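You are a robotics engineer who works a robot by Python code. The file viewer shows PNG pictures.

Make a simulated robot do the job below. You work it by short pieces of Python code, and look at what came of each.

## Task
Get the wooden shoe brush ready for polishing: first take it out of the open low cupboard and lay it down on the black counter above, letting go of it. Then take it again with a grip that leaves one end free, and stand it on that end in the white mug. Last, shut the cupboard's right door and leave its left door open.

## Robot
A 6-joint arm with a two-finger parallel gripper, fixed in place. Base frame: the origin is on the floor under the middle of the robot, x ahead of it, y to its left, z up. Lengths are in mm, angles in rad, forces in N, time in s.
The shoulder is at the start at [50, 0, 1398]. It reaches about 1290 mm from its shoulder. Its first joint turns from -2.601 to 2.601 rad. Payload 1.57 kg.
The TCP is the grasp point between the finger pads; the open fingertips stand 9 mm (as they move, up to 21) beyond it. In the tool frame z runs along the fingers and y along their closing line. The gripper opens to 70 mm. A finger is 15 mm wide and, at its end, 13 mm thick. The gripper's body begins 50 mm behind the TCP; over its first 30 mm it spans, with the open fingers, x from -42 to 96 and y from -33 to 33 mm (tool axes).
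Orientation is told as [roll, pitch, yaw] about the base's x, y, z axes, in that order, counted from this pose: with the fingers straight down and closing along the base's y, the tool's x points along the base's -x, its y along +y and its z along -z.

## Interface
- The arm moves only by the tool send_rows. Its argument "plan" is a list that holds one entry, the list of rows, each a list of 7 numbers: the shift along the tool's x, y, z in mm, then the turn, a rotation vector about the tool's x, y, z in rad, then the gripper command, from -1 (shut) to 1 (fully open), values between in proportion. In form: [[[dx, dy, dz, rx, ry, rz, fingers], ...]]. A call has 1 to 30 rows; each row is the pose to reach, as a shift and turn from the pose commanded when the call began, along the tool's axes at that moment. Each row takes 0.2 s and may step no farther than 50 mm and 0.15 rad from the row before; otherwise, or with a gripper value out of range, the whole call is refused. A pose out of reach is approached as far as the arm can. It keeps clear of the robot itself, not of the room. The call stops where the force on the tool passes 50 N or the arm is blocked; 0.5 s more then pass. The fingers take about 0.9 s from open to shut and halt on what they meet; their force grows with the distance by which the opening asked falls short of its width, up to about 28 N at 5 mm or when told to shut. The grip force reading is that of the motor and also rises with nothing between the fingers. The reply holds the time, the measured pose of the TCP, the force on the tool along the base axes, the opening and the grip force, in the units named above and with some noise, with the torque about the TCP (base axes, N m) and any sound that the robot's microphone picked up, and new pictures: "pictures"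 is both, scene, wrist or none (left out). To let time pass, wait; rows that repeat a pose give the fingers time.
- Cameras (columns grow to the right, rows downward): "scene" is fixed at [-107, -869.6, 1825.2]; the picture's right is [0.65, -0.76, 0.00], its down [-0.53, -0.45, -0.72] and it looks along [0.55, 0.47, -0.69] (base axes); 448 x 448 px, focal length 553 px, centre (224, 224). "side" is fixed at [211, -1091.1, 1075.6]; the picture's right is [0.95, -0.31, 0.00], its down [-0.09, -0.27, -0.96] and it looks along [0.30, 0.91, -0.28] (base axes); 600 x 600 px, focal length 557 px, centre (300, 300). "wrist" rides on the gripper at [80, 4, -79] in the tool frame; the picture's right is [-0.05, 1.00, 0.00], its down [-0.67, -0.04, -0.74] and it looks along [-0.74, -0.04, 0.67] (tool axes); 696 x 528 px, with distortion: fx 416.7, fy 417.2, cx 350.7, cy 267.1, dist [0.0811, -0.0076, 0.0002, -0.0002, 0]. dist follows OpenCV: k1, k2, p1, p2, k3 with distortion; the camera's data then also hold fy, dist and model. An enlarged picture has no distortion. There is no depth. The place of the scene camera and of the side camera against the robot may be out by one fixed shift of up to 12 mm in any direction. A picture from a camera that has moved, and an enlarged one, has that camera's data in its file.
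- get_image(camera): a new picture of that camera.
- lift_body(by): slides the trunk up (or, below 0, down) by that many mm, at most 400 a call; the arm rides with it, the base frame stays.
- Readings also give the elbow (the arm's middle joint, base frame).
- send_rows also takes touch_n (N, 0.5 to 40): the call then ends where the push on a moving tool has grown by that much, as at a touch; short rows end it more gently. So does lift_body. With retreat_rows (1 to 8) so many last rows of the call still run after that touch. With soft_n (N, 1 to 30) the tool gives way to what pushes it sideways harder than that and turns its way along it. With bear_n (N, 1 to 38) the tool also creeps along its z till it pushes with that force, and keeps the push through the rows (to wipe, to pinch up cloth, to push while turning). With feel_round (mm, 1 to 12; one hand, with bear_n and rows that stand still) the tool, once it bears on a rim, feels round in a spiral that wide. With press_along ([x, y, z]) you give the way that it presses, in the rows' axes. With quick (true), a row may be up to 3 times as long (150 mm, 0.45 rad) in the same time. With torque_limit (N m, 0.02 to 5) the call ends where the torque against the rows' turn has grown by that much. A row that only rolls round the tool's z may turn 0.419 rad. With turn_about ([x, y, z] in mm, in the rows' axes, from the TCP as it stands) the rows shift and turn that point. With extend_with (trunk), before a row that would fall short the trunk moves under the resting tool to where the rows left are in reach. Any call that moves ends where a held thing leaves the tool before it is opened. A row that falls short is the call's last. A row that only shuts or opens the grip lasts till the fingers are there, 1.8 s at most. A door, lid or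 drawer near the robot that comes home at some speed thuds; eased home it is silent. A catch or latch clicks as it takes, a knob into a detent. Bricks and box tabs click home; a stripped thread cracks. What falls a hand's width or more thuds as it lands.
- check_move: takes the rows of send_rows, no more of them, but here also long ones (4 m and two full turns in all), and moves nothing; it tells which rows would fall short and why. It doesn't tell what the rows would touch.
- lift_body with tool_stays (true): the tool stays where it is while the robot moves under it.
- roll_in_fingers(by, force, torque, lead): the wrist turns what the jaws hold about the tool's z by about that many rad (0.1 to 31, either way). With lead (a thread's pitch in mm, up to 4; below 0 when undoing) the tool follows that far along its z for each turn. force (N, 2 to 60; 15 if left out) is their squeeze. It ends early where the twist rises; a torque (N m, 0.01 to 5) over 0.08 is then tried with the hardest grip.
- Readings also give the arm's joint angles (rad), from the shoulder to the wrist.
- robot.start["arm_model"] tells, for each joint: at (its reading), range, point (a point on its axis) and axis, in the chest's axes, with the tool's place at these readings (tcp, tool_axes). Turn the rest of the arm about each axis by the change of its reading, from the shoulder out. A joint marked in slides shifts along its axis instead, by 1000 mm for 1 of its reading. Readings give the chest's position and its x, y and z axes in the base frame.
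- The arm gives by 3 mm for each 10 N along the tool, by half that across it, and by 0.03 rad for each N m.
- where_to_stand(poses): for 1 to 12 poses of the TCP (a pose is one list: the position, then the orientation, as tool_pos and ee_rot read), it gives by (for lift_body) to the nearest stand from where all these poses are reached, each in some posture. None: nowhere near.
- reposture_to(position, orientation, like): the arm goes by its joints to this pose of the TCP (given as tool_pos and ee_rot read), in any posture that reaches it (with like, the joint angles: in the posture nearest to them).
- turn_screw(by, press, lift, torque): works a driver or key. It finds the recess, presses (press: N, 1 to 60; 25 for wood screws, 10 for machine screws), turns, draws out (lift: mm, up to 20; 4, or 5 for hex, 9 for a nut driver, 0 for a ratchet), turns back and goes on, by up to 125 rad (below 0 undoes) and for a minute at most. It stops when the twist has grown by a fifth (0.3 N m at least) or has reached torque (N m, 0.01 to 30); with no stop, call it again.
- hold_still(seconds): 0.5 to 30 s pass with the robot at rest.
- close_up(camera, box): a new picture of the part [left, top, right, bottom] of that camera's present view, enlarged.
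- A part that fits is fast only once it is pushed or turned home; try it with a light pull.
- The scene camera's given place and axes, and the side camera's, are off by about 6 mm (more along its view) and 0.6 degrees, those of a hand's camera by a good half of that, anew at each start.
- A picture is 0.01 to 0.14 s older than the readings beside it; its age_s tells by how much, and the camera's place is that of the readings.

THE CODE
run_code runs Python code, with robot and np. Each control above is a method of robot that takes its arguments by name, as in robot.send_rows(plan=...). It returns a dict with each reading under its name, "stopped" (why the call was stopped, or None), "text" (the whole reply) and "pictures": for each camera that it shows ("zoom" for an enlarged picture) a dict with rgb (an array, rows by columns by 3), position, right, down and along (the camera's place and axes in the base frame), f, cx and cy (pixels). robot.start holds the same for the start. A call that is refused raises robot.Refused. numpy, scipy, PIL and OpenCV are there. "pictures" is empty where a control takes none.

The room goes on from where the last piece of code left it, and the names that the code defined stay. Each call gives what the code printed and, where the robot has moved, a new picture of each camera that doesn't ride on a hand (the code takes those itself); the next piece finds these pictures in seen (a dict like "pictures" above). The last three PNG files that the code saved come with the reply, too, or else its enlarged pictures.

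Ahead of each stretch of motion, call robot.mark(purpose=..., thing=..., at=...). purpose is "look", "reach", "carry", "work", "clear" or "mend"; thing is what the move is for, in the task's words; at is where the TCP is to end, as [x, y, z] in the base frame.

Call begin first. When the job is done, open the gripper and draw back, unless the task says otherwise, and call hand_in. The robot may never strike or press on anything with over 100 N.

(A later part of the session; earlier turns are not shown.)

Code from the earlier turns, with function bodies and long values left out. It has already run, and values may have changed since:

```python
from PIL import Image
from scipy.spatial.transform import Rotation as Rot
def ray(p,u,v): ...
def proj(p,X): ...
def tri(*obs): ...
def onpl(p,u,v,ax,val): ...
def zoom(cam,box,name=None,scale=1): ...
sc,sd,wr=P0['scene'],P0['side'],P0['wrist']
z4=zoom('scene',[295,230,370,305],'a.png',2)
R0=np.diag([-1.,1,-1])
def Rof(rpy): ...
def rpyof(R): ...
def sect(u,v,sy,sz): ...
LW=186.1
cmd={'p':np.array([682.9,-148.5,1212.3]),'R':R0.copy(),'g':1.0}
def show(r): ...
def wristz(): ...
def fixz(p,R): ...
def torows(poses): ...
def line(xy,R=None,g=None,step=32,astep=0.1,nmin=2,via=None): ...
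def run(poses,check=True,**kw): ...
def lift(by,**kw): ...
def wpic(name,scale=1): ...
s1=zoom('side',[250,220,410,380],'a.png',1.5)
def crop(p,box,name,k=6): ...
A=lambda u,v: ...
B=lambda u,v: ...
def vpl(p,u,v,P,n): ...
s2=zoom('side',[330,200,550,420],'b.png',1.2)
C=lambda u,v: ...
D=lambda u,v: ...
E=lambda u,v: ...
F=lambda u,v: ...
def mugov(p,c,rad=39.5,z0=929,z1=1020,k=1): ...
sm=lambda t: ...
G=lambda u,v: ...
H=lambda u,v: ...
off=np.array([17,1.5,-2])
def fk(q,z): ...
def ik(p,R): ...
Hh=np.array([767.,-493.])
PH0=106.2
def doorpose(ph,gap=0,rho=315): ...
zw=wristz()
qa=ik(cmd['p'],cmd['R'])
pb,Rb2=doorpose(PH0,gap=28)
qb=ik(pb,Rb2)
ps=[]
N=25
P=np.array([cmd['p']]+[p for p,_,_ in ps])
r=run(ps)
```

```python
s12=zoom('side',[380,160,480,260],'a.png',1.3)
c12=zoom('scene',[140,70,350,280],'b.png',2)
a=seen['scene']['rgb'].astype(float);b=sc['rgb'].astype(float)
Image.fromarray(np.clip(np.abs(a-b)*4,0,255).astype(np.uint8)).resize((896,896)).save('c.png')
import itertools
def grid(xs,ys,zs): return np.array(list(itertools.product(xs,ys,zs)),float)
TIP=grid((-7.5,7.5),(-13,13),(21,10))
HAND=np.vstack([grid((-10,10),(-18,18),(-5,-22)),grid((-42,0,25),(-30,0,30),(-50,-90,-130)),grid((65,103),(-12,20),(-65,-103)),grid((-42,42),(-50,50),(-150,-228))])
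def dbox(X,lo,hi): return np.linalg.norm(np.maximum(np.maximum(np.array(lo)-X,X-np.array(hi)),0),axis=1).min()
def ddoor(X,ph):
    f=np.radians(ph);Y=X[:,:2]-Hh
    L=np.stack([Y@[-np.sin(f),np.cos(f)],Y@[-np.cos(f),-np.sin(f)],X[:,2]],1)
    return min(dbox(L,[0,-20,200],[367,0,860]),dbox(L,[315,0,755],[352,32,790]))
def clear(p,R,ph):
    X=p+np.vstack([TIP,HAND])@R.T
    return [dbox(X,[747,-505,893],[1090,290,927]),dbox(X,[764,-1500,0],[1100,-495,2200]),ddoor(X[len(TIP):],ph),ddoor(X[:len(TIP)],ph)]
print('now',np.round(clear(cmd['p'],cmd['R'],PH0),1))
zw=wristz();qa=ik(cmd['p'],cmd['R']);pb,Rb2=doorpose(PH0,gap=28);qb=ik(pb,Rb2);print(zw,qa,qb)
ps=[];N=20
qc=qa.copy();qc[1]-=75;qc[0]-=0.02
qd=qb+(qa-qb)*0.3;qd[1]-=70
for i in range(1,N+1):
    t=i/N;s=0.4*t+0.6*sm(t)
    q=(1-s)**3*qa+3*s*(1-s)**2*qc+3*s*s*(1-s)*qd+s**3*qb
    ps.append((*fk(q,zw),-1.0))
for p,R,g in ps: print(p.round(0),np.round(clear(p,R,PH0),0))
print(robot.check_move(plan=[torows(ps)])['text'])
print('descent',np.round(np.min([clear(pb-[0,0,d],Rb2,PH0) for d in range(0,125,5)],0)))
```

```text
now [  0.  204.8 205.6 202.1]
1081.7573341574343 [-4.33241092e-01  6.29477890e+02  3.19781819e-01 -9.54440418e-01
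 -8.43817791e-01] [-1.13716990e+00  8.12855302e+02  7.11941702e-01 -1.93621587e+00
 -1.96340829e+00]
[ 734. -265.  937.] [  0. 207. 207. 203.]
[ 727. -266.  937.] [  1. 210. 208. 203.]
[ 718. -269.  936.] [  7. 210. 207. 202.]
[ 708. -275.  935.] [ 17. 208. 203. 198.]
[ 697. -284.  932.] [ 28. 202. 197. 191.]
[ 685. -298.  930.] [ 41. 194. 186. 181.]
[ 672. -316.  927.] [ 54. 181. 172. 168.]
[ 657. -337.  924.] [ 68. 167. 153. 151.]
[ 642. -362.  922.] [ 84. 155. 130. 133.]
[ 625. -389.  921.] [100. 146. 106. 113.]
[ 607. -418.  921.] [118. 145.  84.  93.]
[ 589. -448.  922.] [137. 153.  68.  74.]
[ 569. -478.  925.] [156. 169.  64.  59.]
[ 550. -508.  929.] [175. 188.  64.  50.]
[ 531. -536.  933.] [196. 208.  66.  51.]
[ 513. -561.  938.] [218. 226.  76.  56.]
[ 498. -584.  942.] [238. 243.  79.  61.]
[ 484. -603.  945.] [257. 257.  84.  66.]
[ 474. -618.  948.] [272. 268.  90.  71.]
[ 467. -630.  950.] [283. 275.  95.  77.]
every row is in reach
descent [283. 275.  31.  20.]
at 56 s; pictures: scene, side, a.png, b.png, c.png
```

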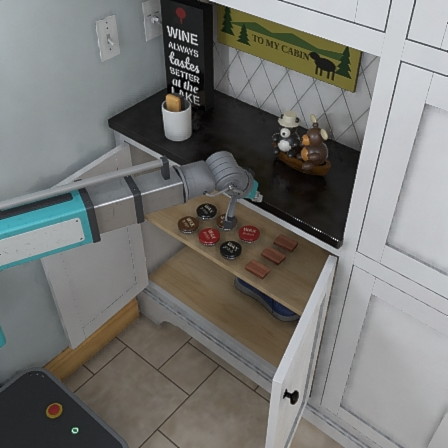

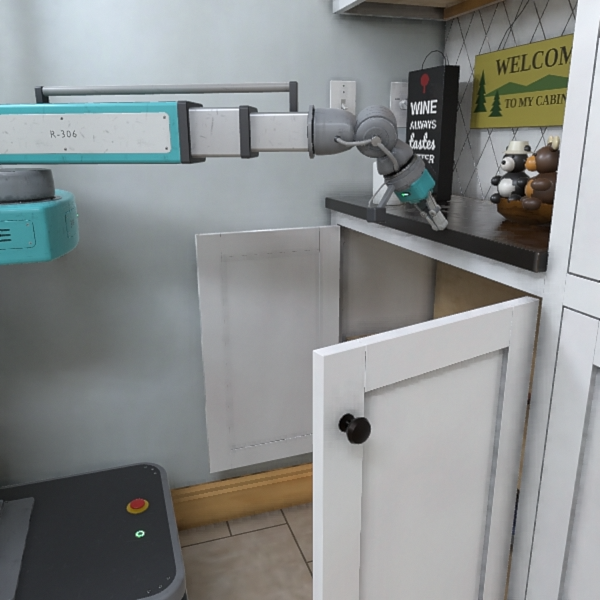

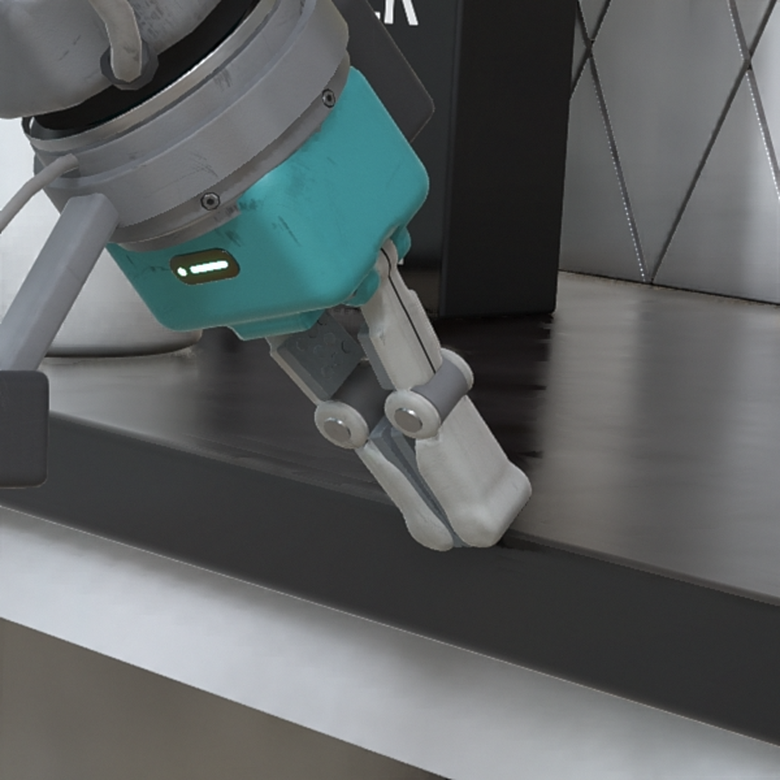

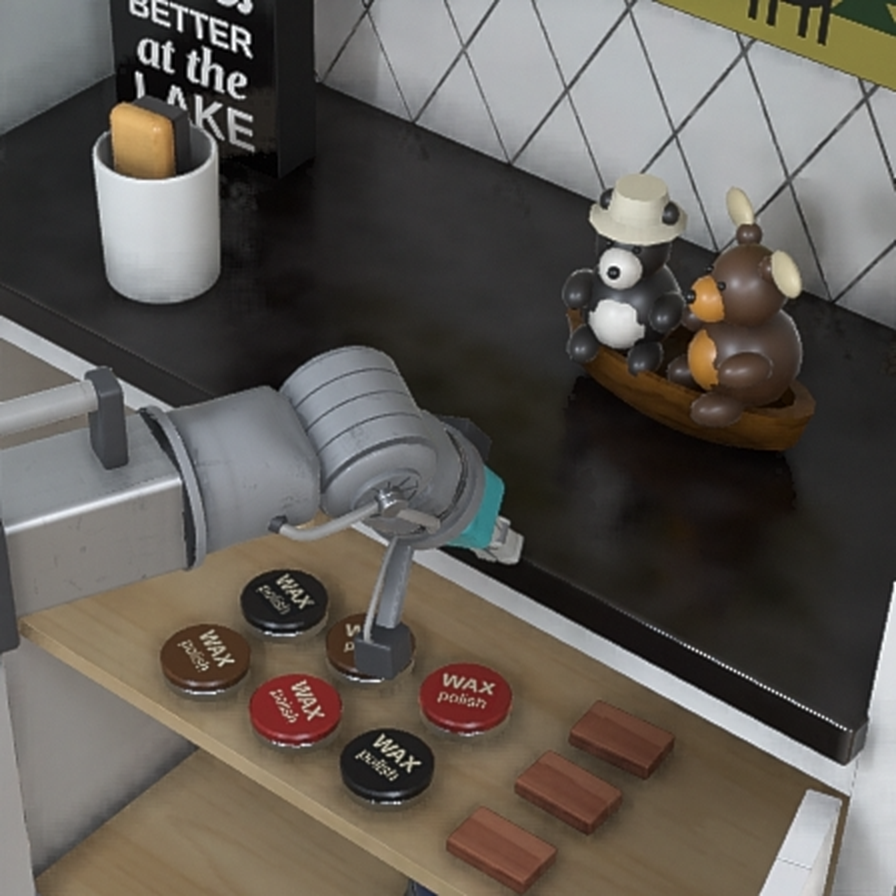

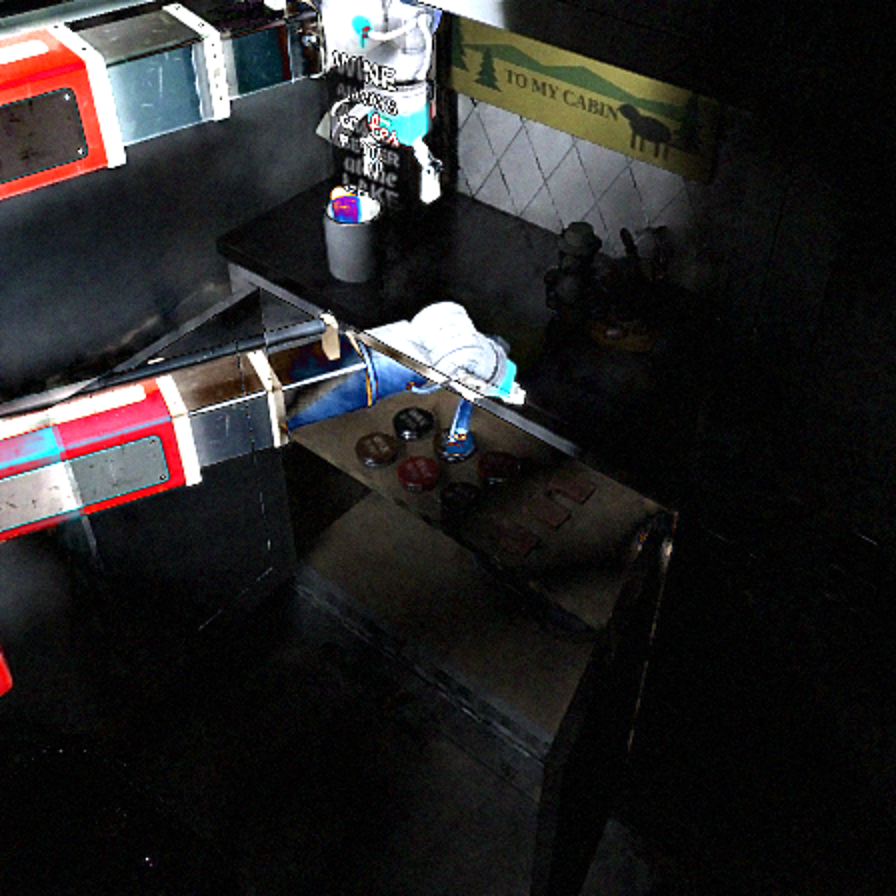

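```python
qc[3]+=0.06;qc[1]-=15
ps=[]
for i in range(1,N+1):
    t=i/N;s=0.4*t+0.6*sm(t)
    q=(1-s)**3*qa+3*s*(1-s)**2*qc+3*s*s*(1-s)*qd+s**3*qb
    ps.append((*fk(q,zw),-1.0))
cl=np.array([clear(p,R,PH0) for p,R,g in ps]);print(cl[:5,0].round(0),cl[4:].min(0).round(0))
assert cl[4:].min()>25
robot.mark(purpose='mend',thing="cupboard's right door",at=pb.round().tolist())
r=run(ps);assert not r['stopped']
w15=wpic('a.png')
s13=zoom('side',[250,100,550,400],'b.png',1.3)
```

```text
[ 0.  2.  9. 19. 30.] [ 30. 147.  64.  50.]
t 60.3 stop None pos [469.0, -627.7, 950.8] rot [-0.001, -0.787, 0.963] F [0.1, 0.9, 0.7] M [0.02, -0.02, 0.0] w 0.1 gf 0.0 q [1.134, 0.0, 0.166, 0.166, 0.716, -1.932, -1.96] chest 1082.3
   cmd [ 466.6 -629.6  950.2] [-0.    -0.785  0.963]
    ["joints allow a turn about the tool's z of: [1.571, -1.047]", 'stops so far: 1, the hardest at 60 N']
at 60 s; pictures: scene, side, a.png, b.png
```

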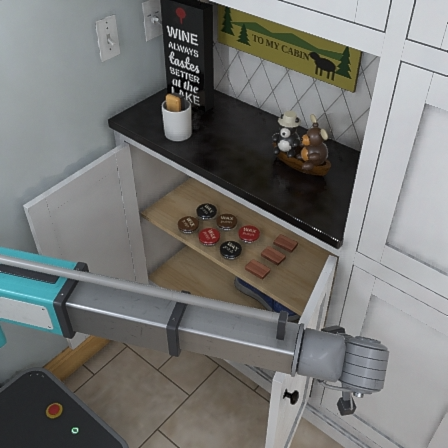

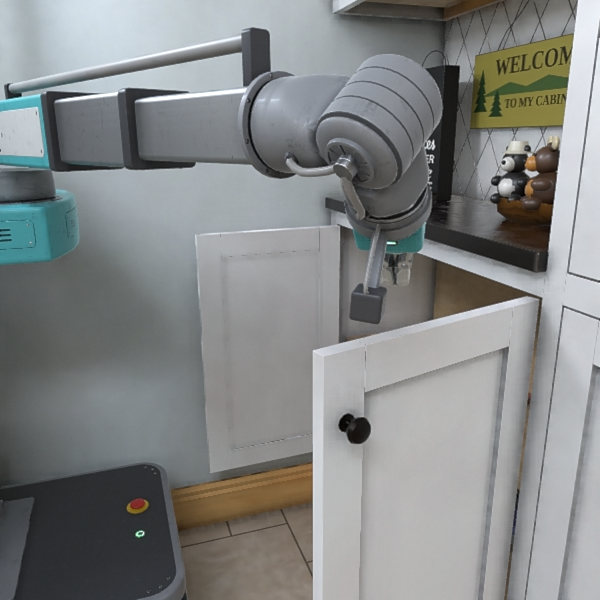

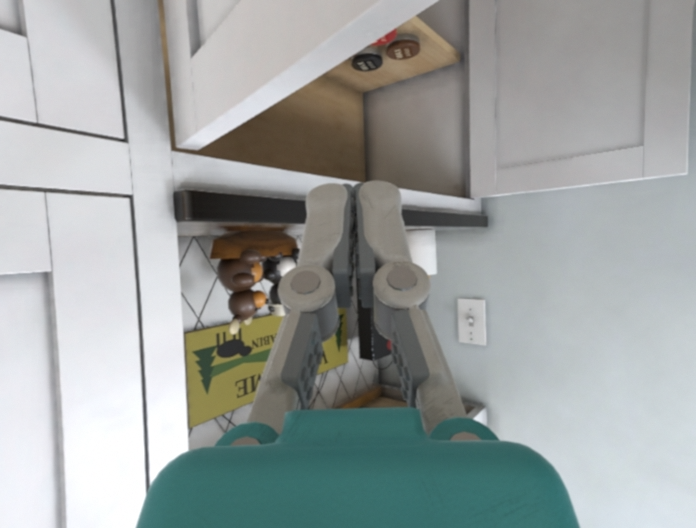

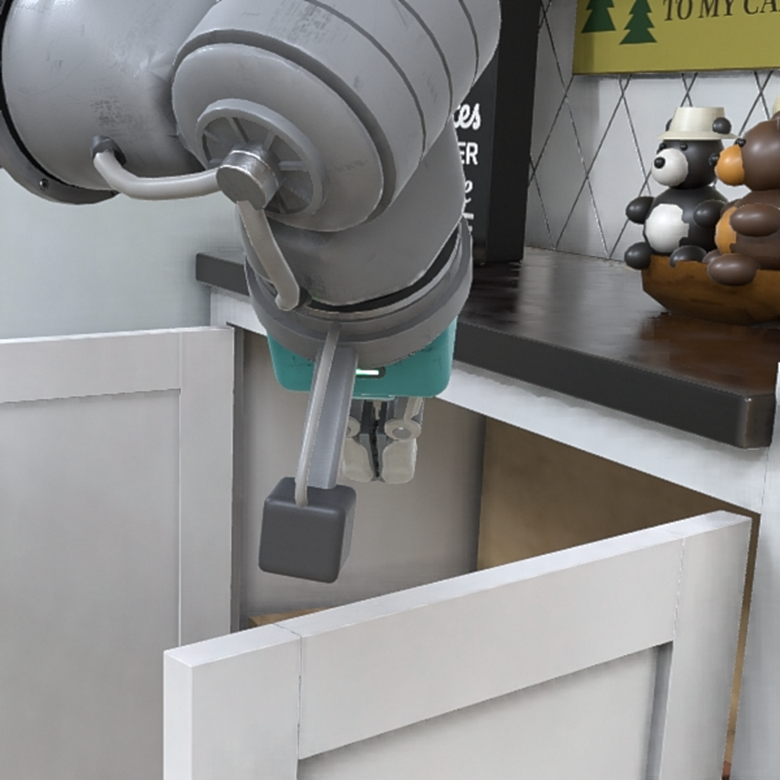

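```python
f=np.radians(PH0);dd=np.array([-np.sin(f),np.cos(f)]);no=np.array([-np.cos(f),-np.sin(f)])
e=[]
for u,v in [(177,147),(280,69),(375,0)]:
    X=onpl(w15,u,v,2,857);e.append((X[:2]-Hh)@no);print(X,((X[:2]-Hh)@dd).round(0),e[-1].round(1))
for ph in (106.2,95,80,60,40,20,10,5,0):
    p,R=doorpose(ph);p=p-[0,0,117]
    print(ph,(p+21*R[:,2]).round(0),np.round(clear(p,R,ph),0))
assert max(e)<12
robot.mark(purpose='reach',thing="cupboard's right door",at=(pb-[0,0,117]).round().tolist())
r=lift(-117)
w16=wpic('a.png')
```

```text
[ 758.4 -498.3  857. ] 10.0 2.7
[ 563.8 -555.3  857. ] 213.0 3.1
[ 491.2 -574.   857. ] 287.0 0.8
106.2 [ 467. -590.  818.] [289. 283.   3.   0.]
95 [ 454. -530.  820.] [287. 296.   7.   0.]
80 [ 455. -447.  823.] [282. 299.  11.   0.]
60 [ 491. -342.  827.] [251. 293.  15.   0.]
40 [ 560. -256.  832.] [185. 290.  18.   0.]
20 [ 654. -199.  836.] [ 98. 288.  19.   0.]
10 [ 708. -184.  838.] [ 59. 288.  19.   0.]
5 [ 735. -180.  839.] [ 39. 289.  19.   0.]
0 [ 763. -178.  840.] [ 15. 289.  19.   0.]
t 62.2 stop None pos [469.2, -627.2, 833.7] rot [-0.001, -0.788, 0.962] F [0.9, -0.1, 0.2] M [0.02, 0.0, 0.04] w 0.1 gf 0.1 q [1.134, 0.0, 0.166, 0.166, 0.716, -1.932, -1.958] chest 964.3
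   cmd [ 466.6 -629.6  833.2] [-0.    -0.785  0.963]
    ['stops so far: 1, the hardest at 60 N']
at 62 s; pictures: scene, side, a.png
```

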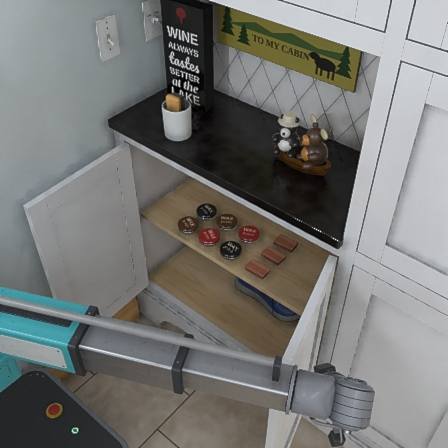

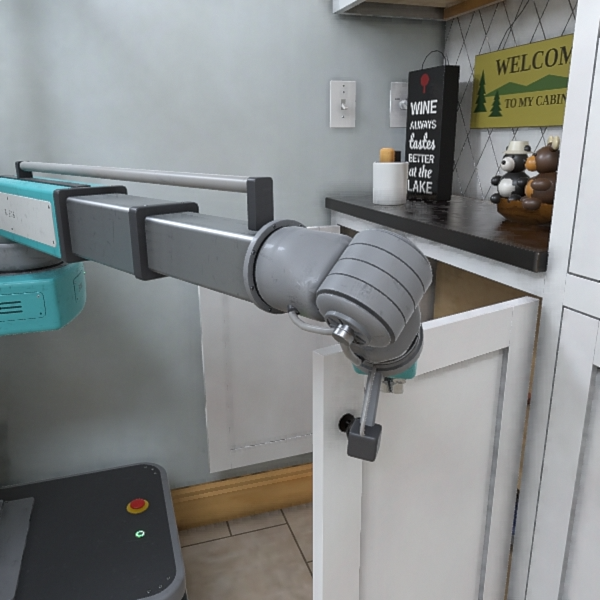

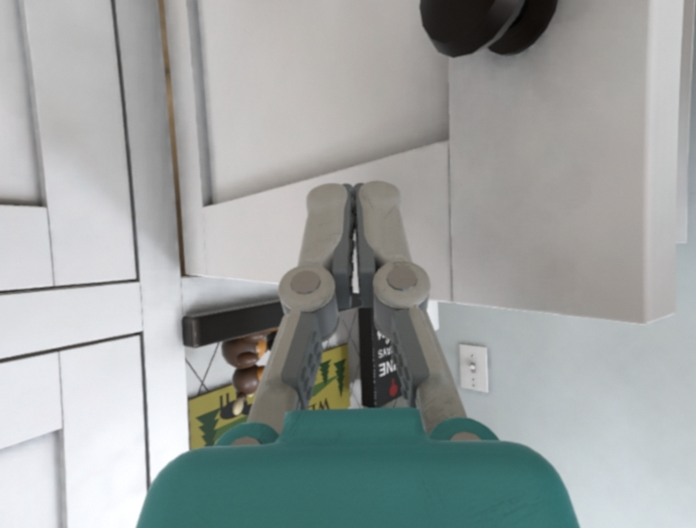

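```python
ps=[(*doorpose(PH0,gap=g),-1.0) for g in (20,11,4)]
for i in range(1,28):
    t=i/27;s=0.25*t+0.75*sm(t)
    ps.append((*doorpose(PH0+(7-PH0)*s),-1.0))
robot.mark(purpose='work',thing="cupboard's right door",at=doorpose(0)[0].round().tolist())
r=run(ps)
w17=wpic('a.png')
s14=zoom('side',[340,170,560,390],'b.png',1.5)
```

```text
t 68.7 stop None pos [711.2, -180.4, 852.0] rot [-0.002, -0.913, 0.121] F [0.2, 0.5, -0.7] M [-0.03, -0.01, 0.0] w 0.1 gf 0.0 q [0.368, 0.0, 0.037, 0.037, 0.543, -0.796, -0.712] chest 965.6
   cmd [ 707.7 -182.9  851.4] [ 0.    -0.916  0.119]
    ["joints allow a turn about the tool's z of: [3.665, -2.269]", 'stops so far: 1, the hardest at 60 N']
at 69 s; pictures: scene, side, a.png, b.png
```

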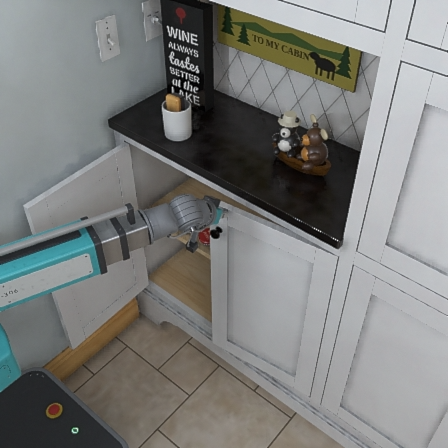

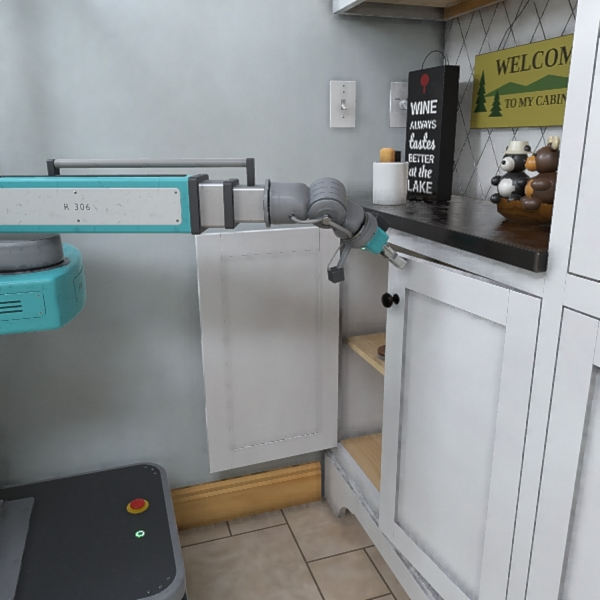

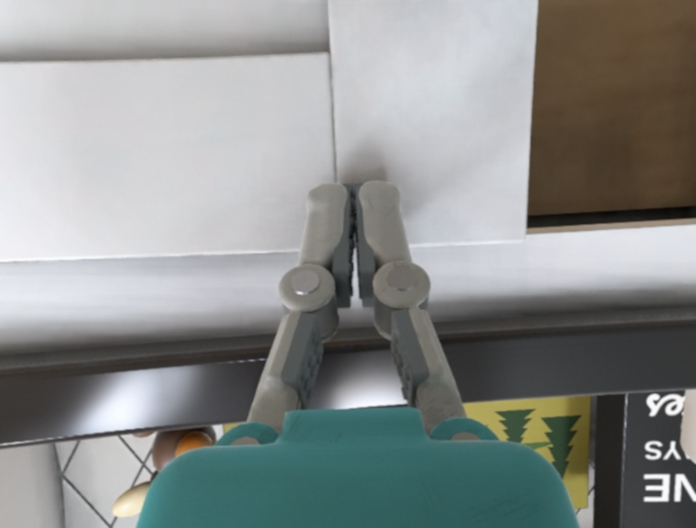

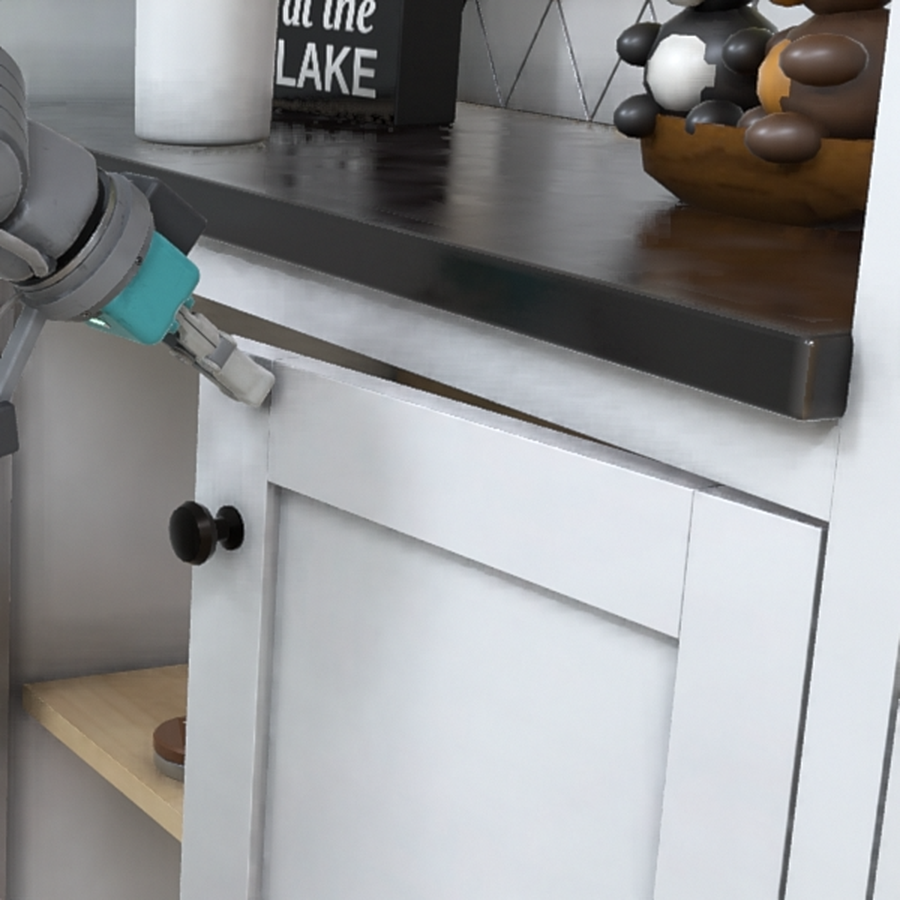

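```python
ps=[(*doorpose(ph),-1.0) for ph in np.linspace(6.2,-1.2,10)]
print(np.round(clear(ps[-1][0],ps[-1][1],0)))
r=run(ps,touch_n=6)
w18=wpic('a.png')
s15=zoom('side',[340,170,560,390],'b.png',1.5)
```

```text
[  9. 287.  13.   0.]
t 71.3 stop stopped in row 10: the force on the tool changed by as much as was asked; the commanded pose now lies on the row's line, as far along as the tool got pos [749.4, -177.0, 852.9] rot [-0.001, -0.92, 0.006] F [-1.8, -0.7, -0.3] M [-0.01, -0.01, 0.02] w 0.1 gf 0.1 q [0.312, 0.0, 0.049, 0.049, 0.387, -0.714, -0.496] chest 965.6
   cmd [ 749.4 -177.   852.9] [-0.001 -0.92   0.006]
    ["joints allow a turn about the tool's z of: [3.491, -2.443]", 'heard: click', 'stops so far: 1, the hardest at 60 N', "stopped in row 10: the force on the tool changed by as much as was asked; the commanded pose now lies on the row's line, as far along as the tool got"]
at 71 s; pictures: scene, side, a.png, b.png
```

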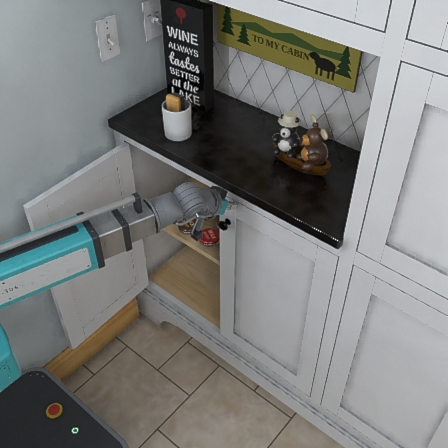

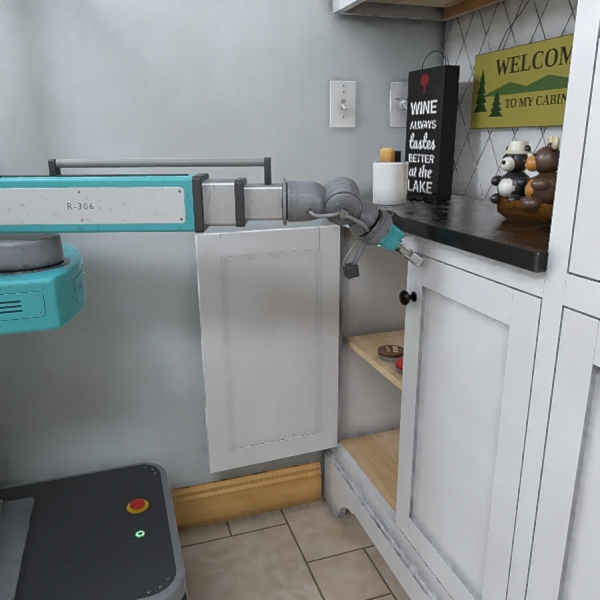

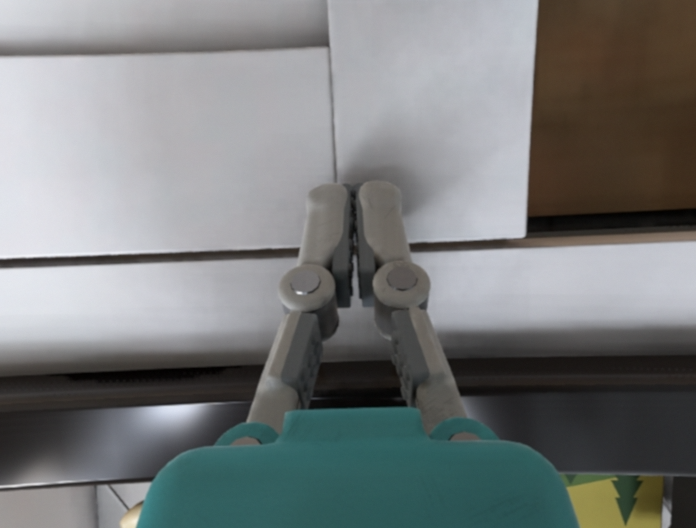

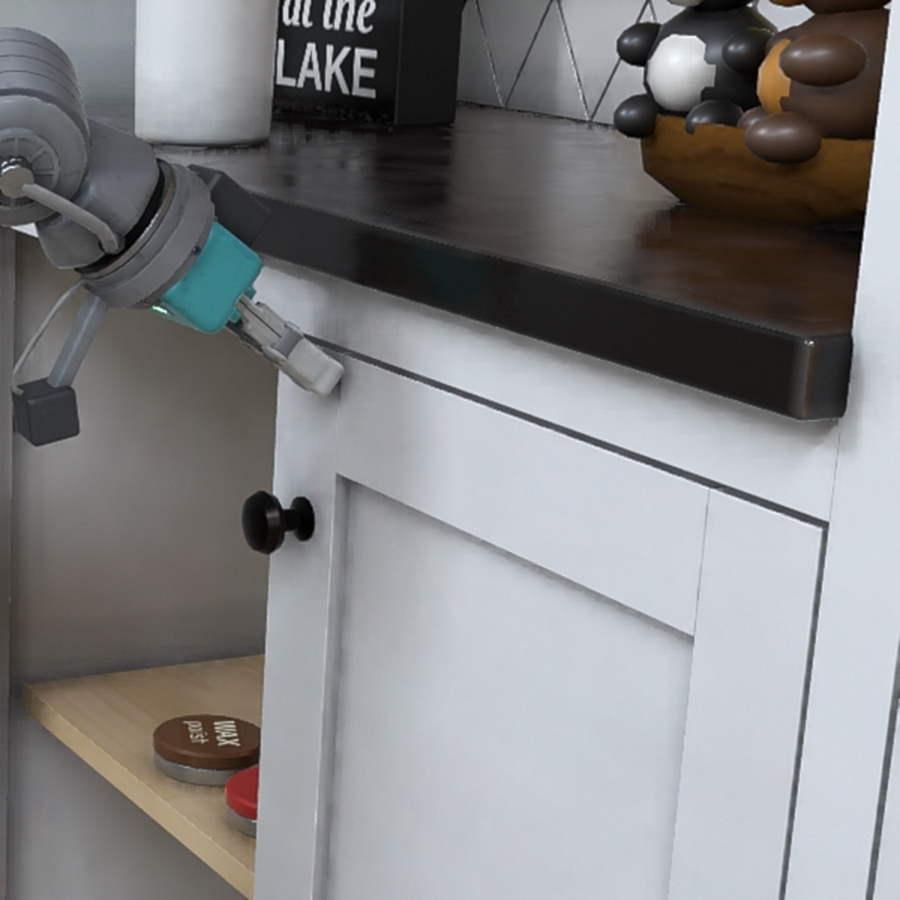

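```python
ps=line([635,-185],R=Rof([0,-0.68,0.0]),step=20)
ps=[(p,R,-1.0 if i<2 else 1.0) for i,(p,R,g) in enumerate(ps)]
cl=np.array([clear(p,R,0) for p,R,g in ps]);print(cl.round(0),[round(ik(p,R)[1]) for p,R,g in ps])
assert cl[:,0].min()>12
robot.mark(purpose='clear',thing="cupboard's right door",at=ps[-1][0].round().tolist())
r=run(ps)
zoom('side',[340,130,560,350],'a.png',1.5)
zoom('scene',[100,70,370,340],'b.png',2)
```

```text
[[ 22. 290.  27.   9.]
 [ 40. 291.  47.  29.]
 [ 61. 295.  68.  42.]
 [ 83. 299.  81.  56.]
 [100. 304.  94.  72.]
 [111. 308. 104.  83.]] [571, 557, 540, 524, 511, 503]
t 73.0 stop None pos [634.2, -183.1, 821.8] rot [-0.005, -0.689, -0.007] F [-0.2, -0.7, 0.7] M [-0.01, 0.03, -0.02] w 69.8 gf 0.0 q [0.374, 0.0, 0.01, 0.01, 0.281, -0.934, -0.457] chest 965.6
   cmd [ 635.  -185.   820.9] [-0.   -0.68 -0.  ]
    ["joints allow a turn about the tool's z of: [3.316, -2.443]", 'stops so far: 1, the hardest at 60 N']
at 73 s; pictures: scene, side, a.png, b.png
```

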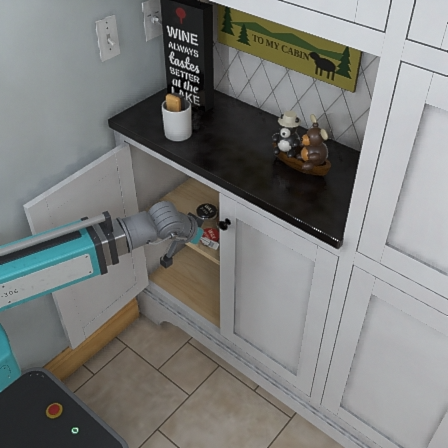

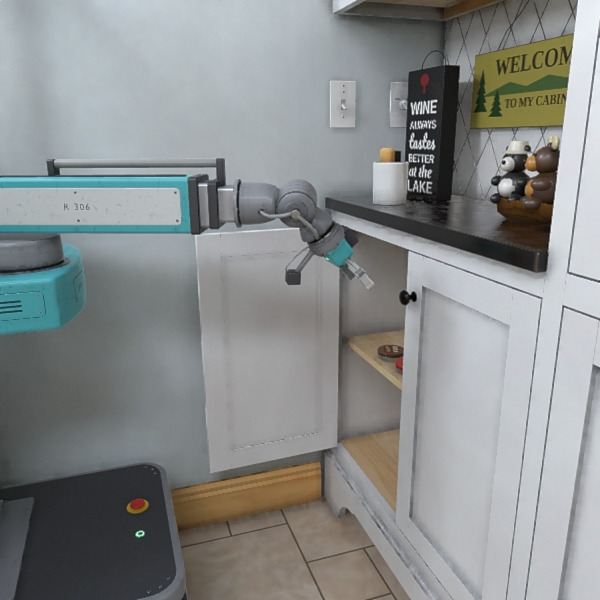

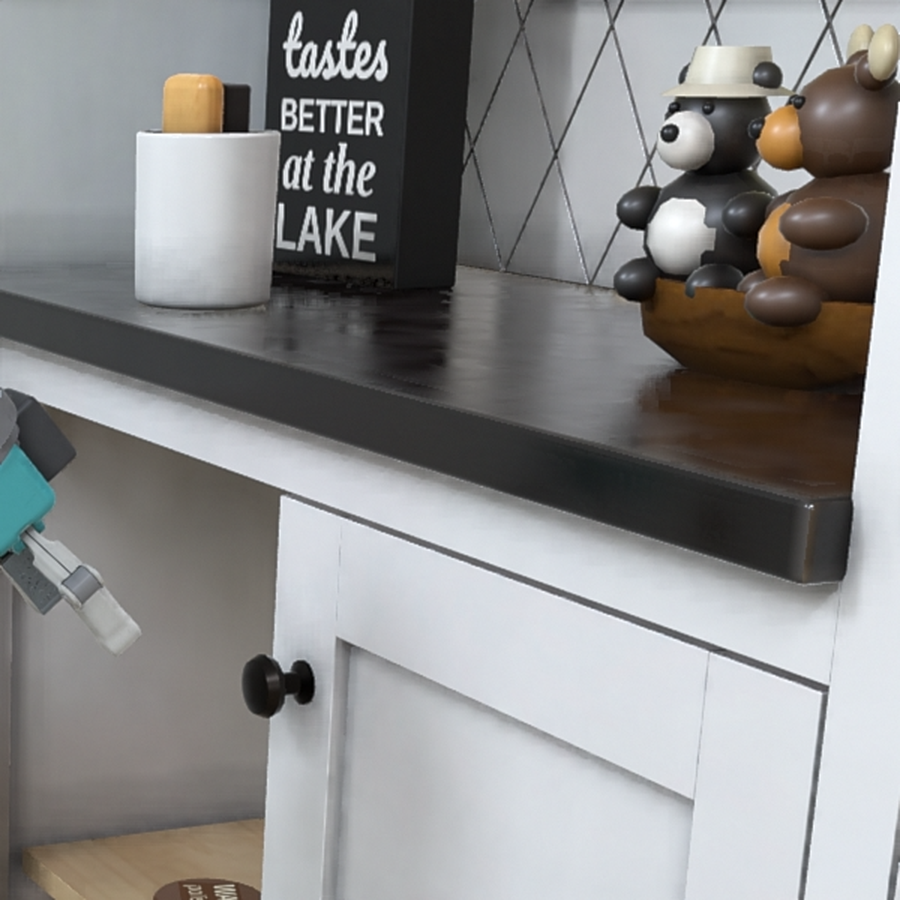

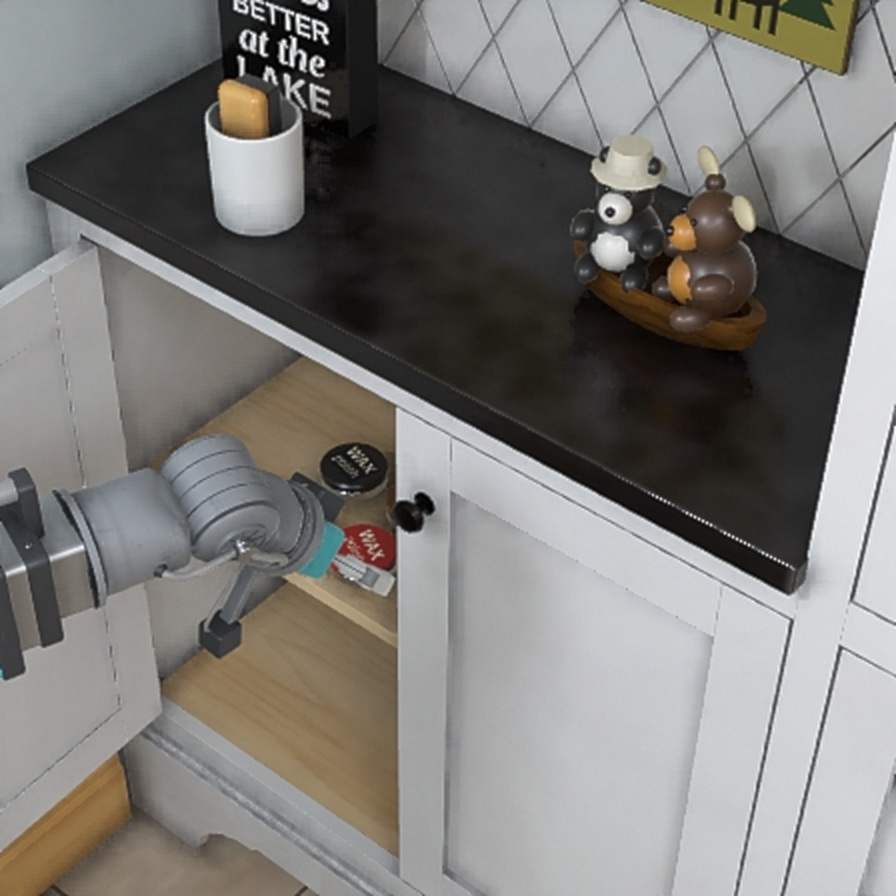

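Request:
hand_in()

```text
Handed in.
```

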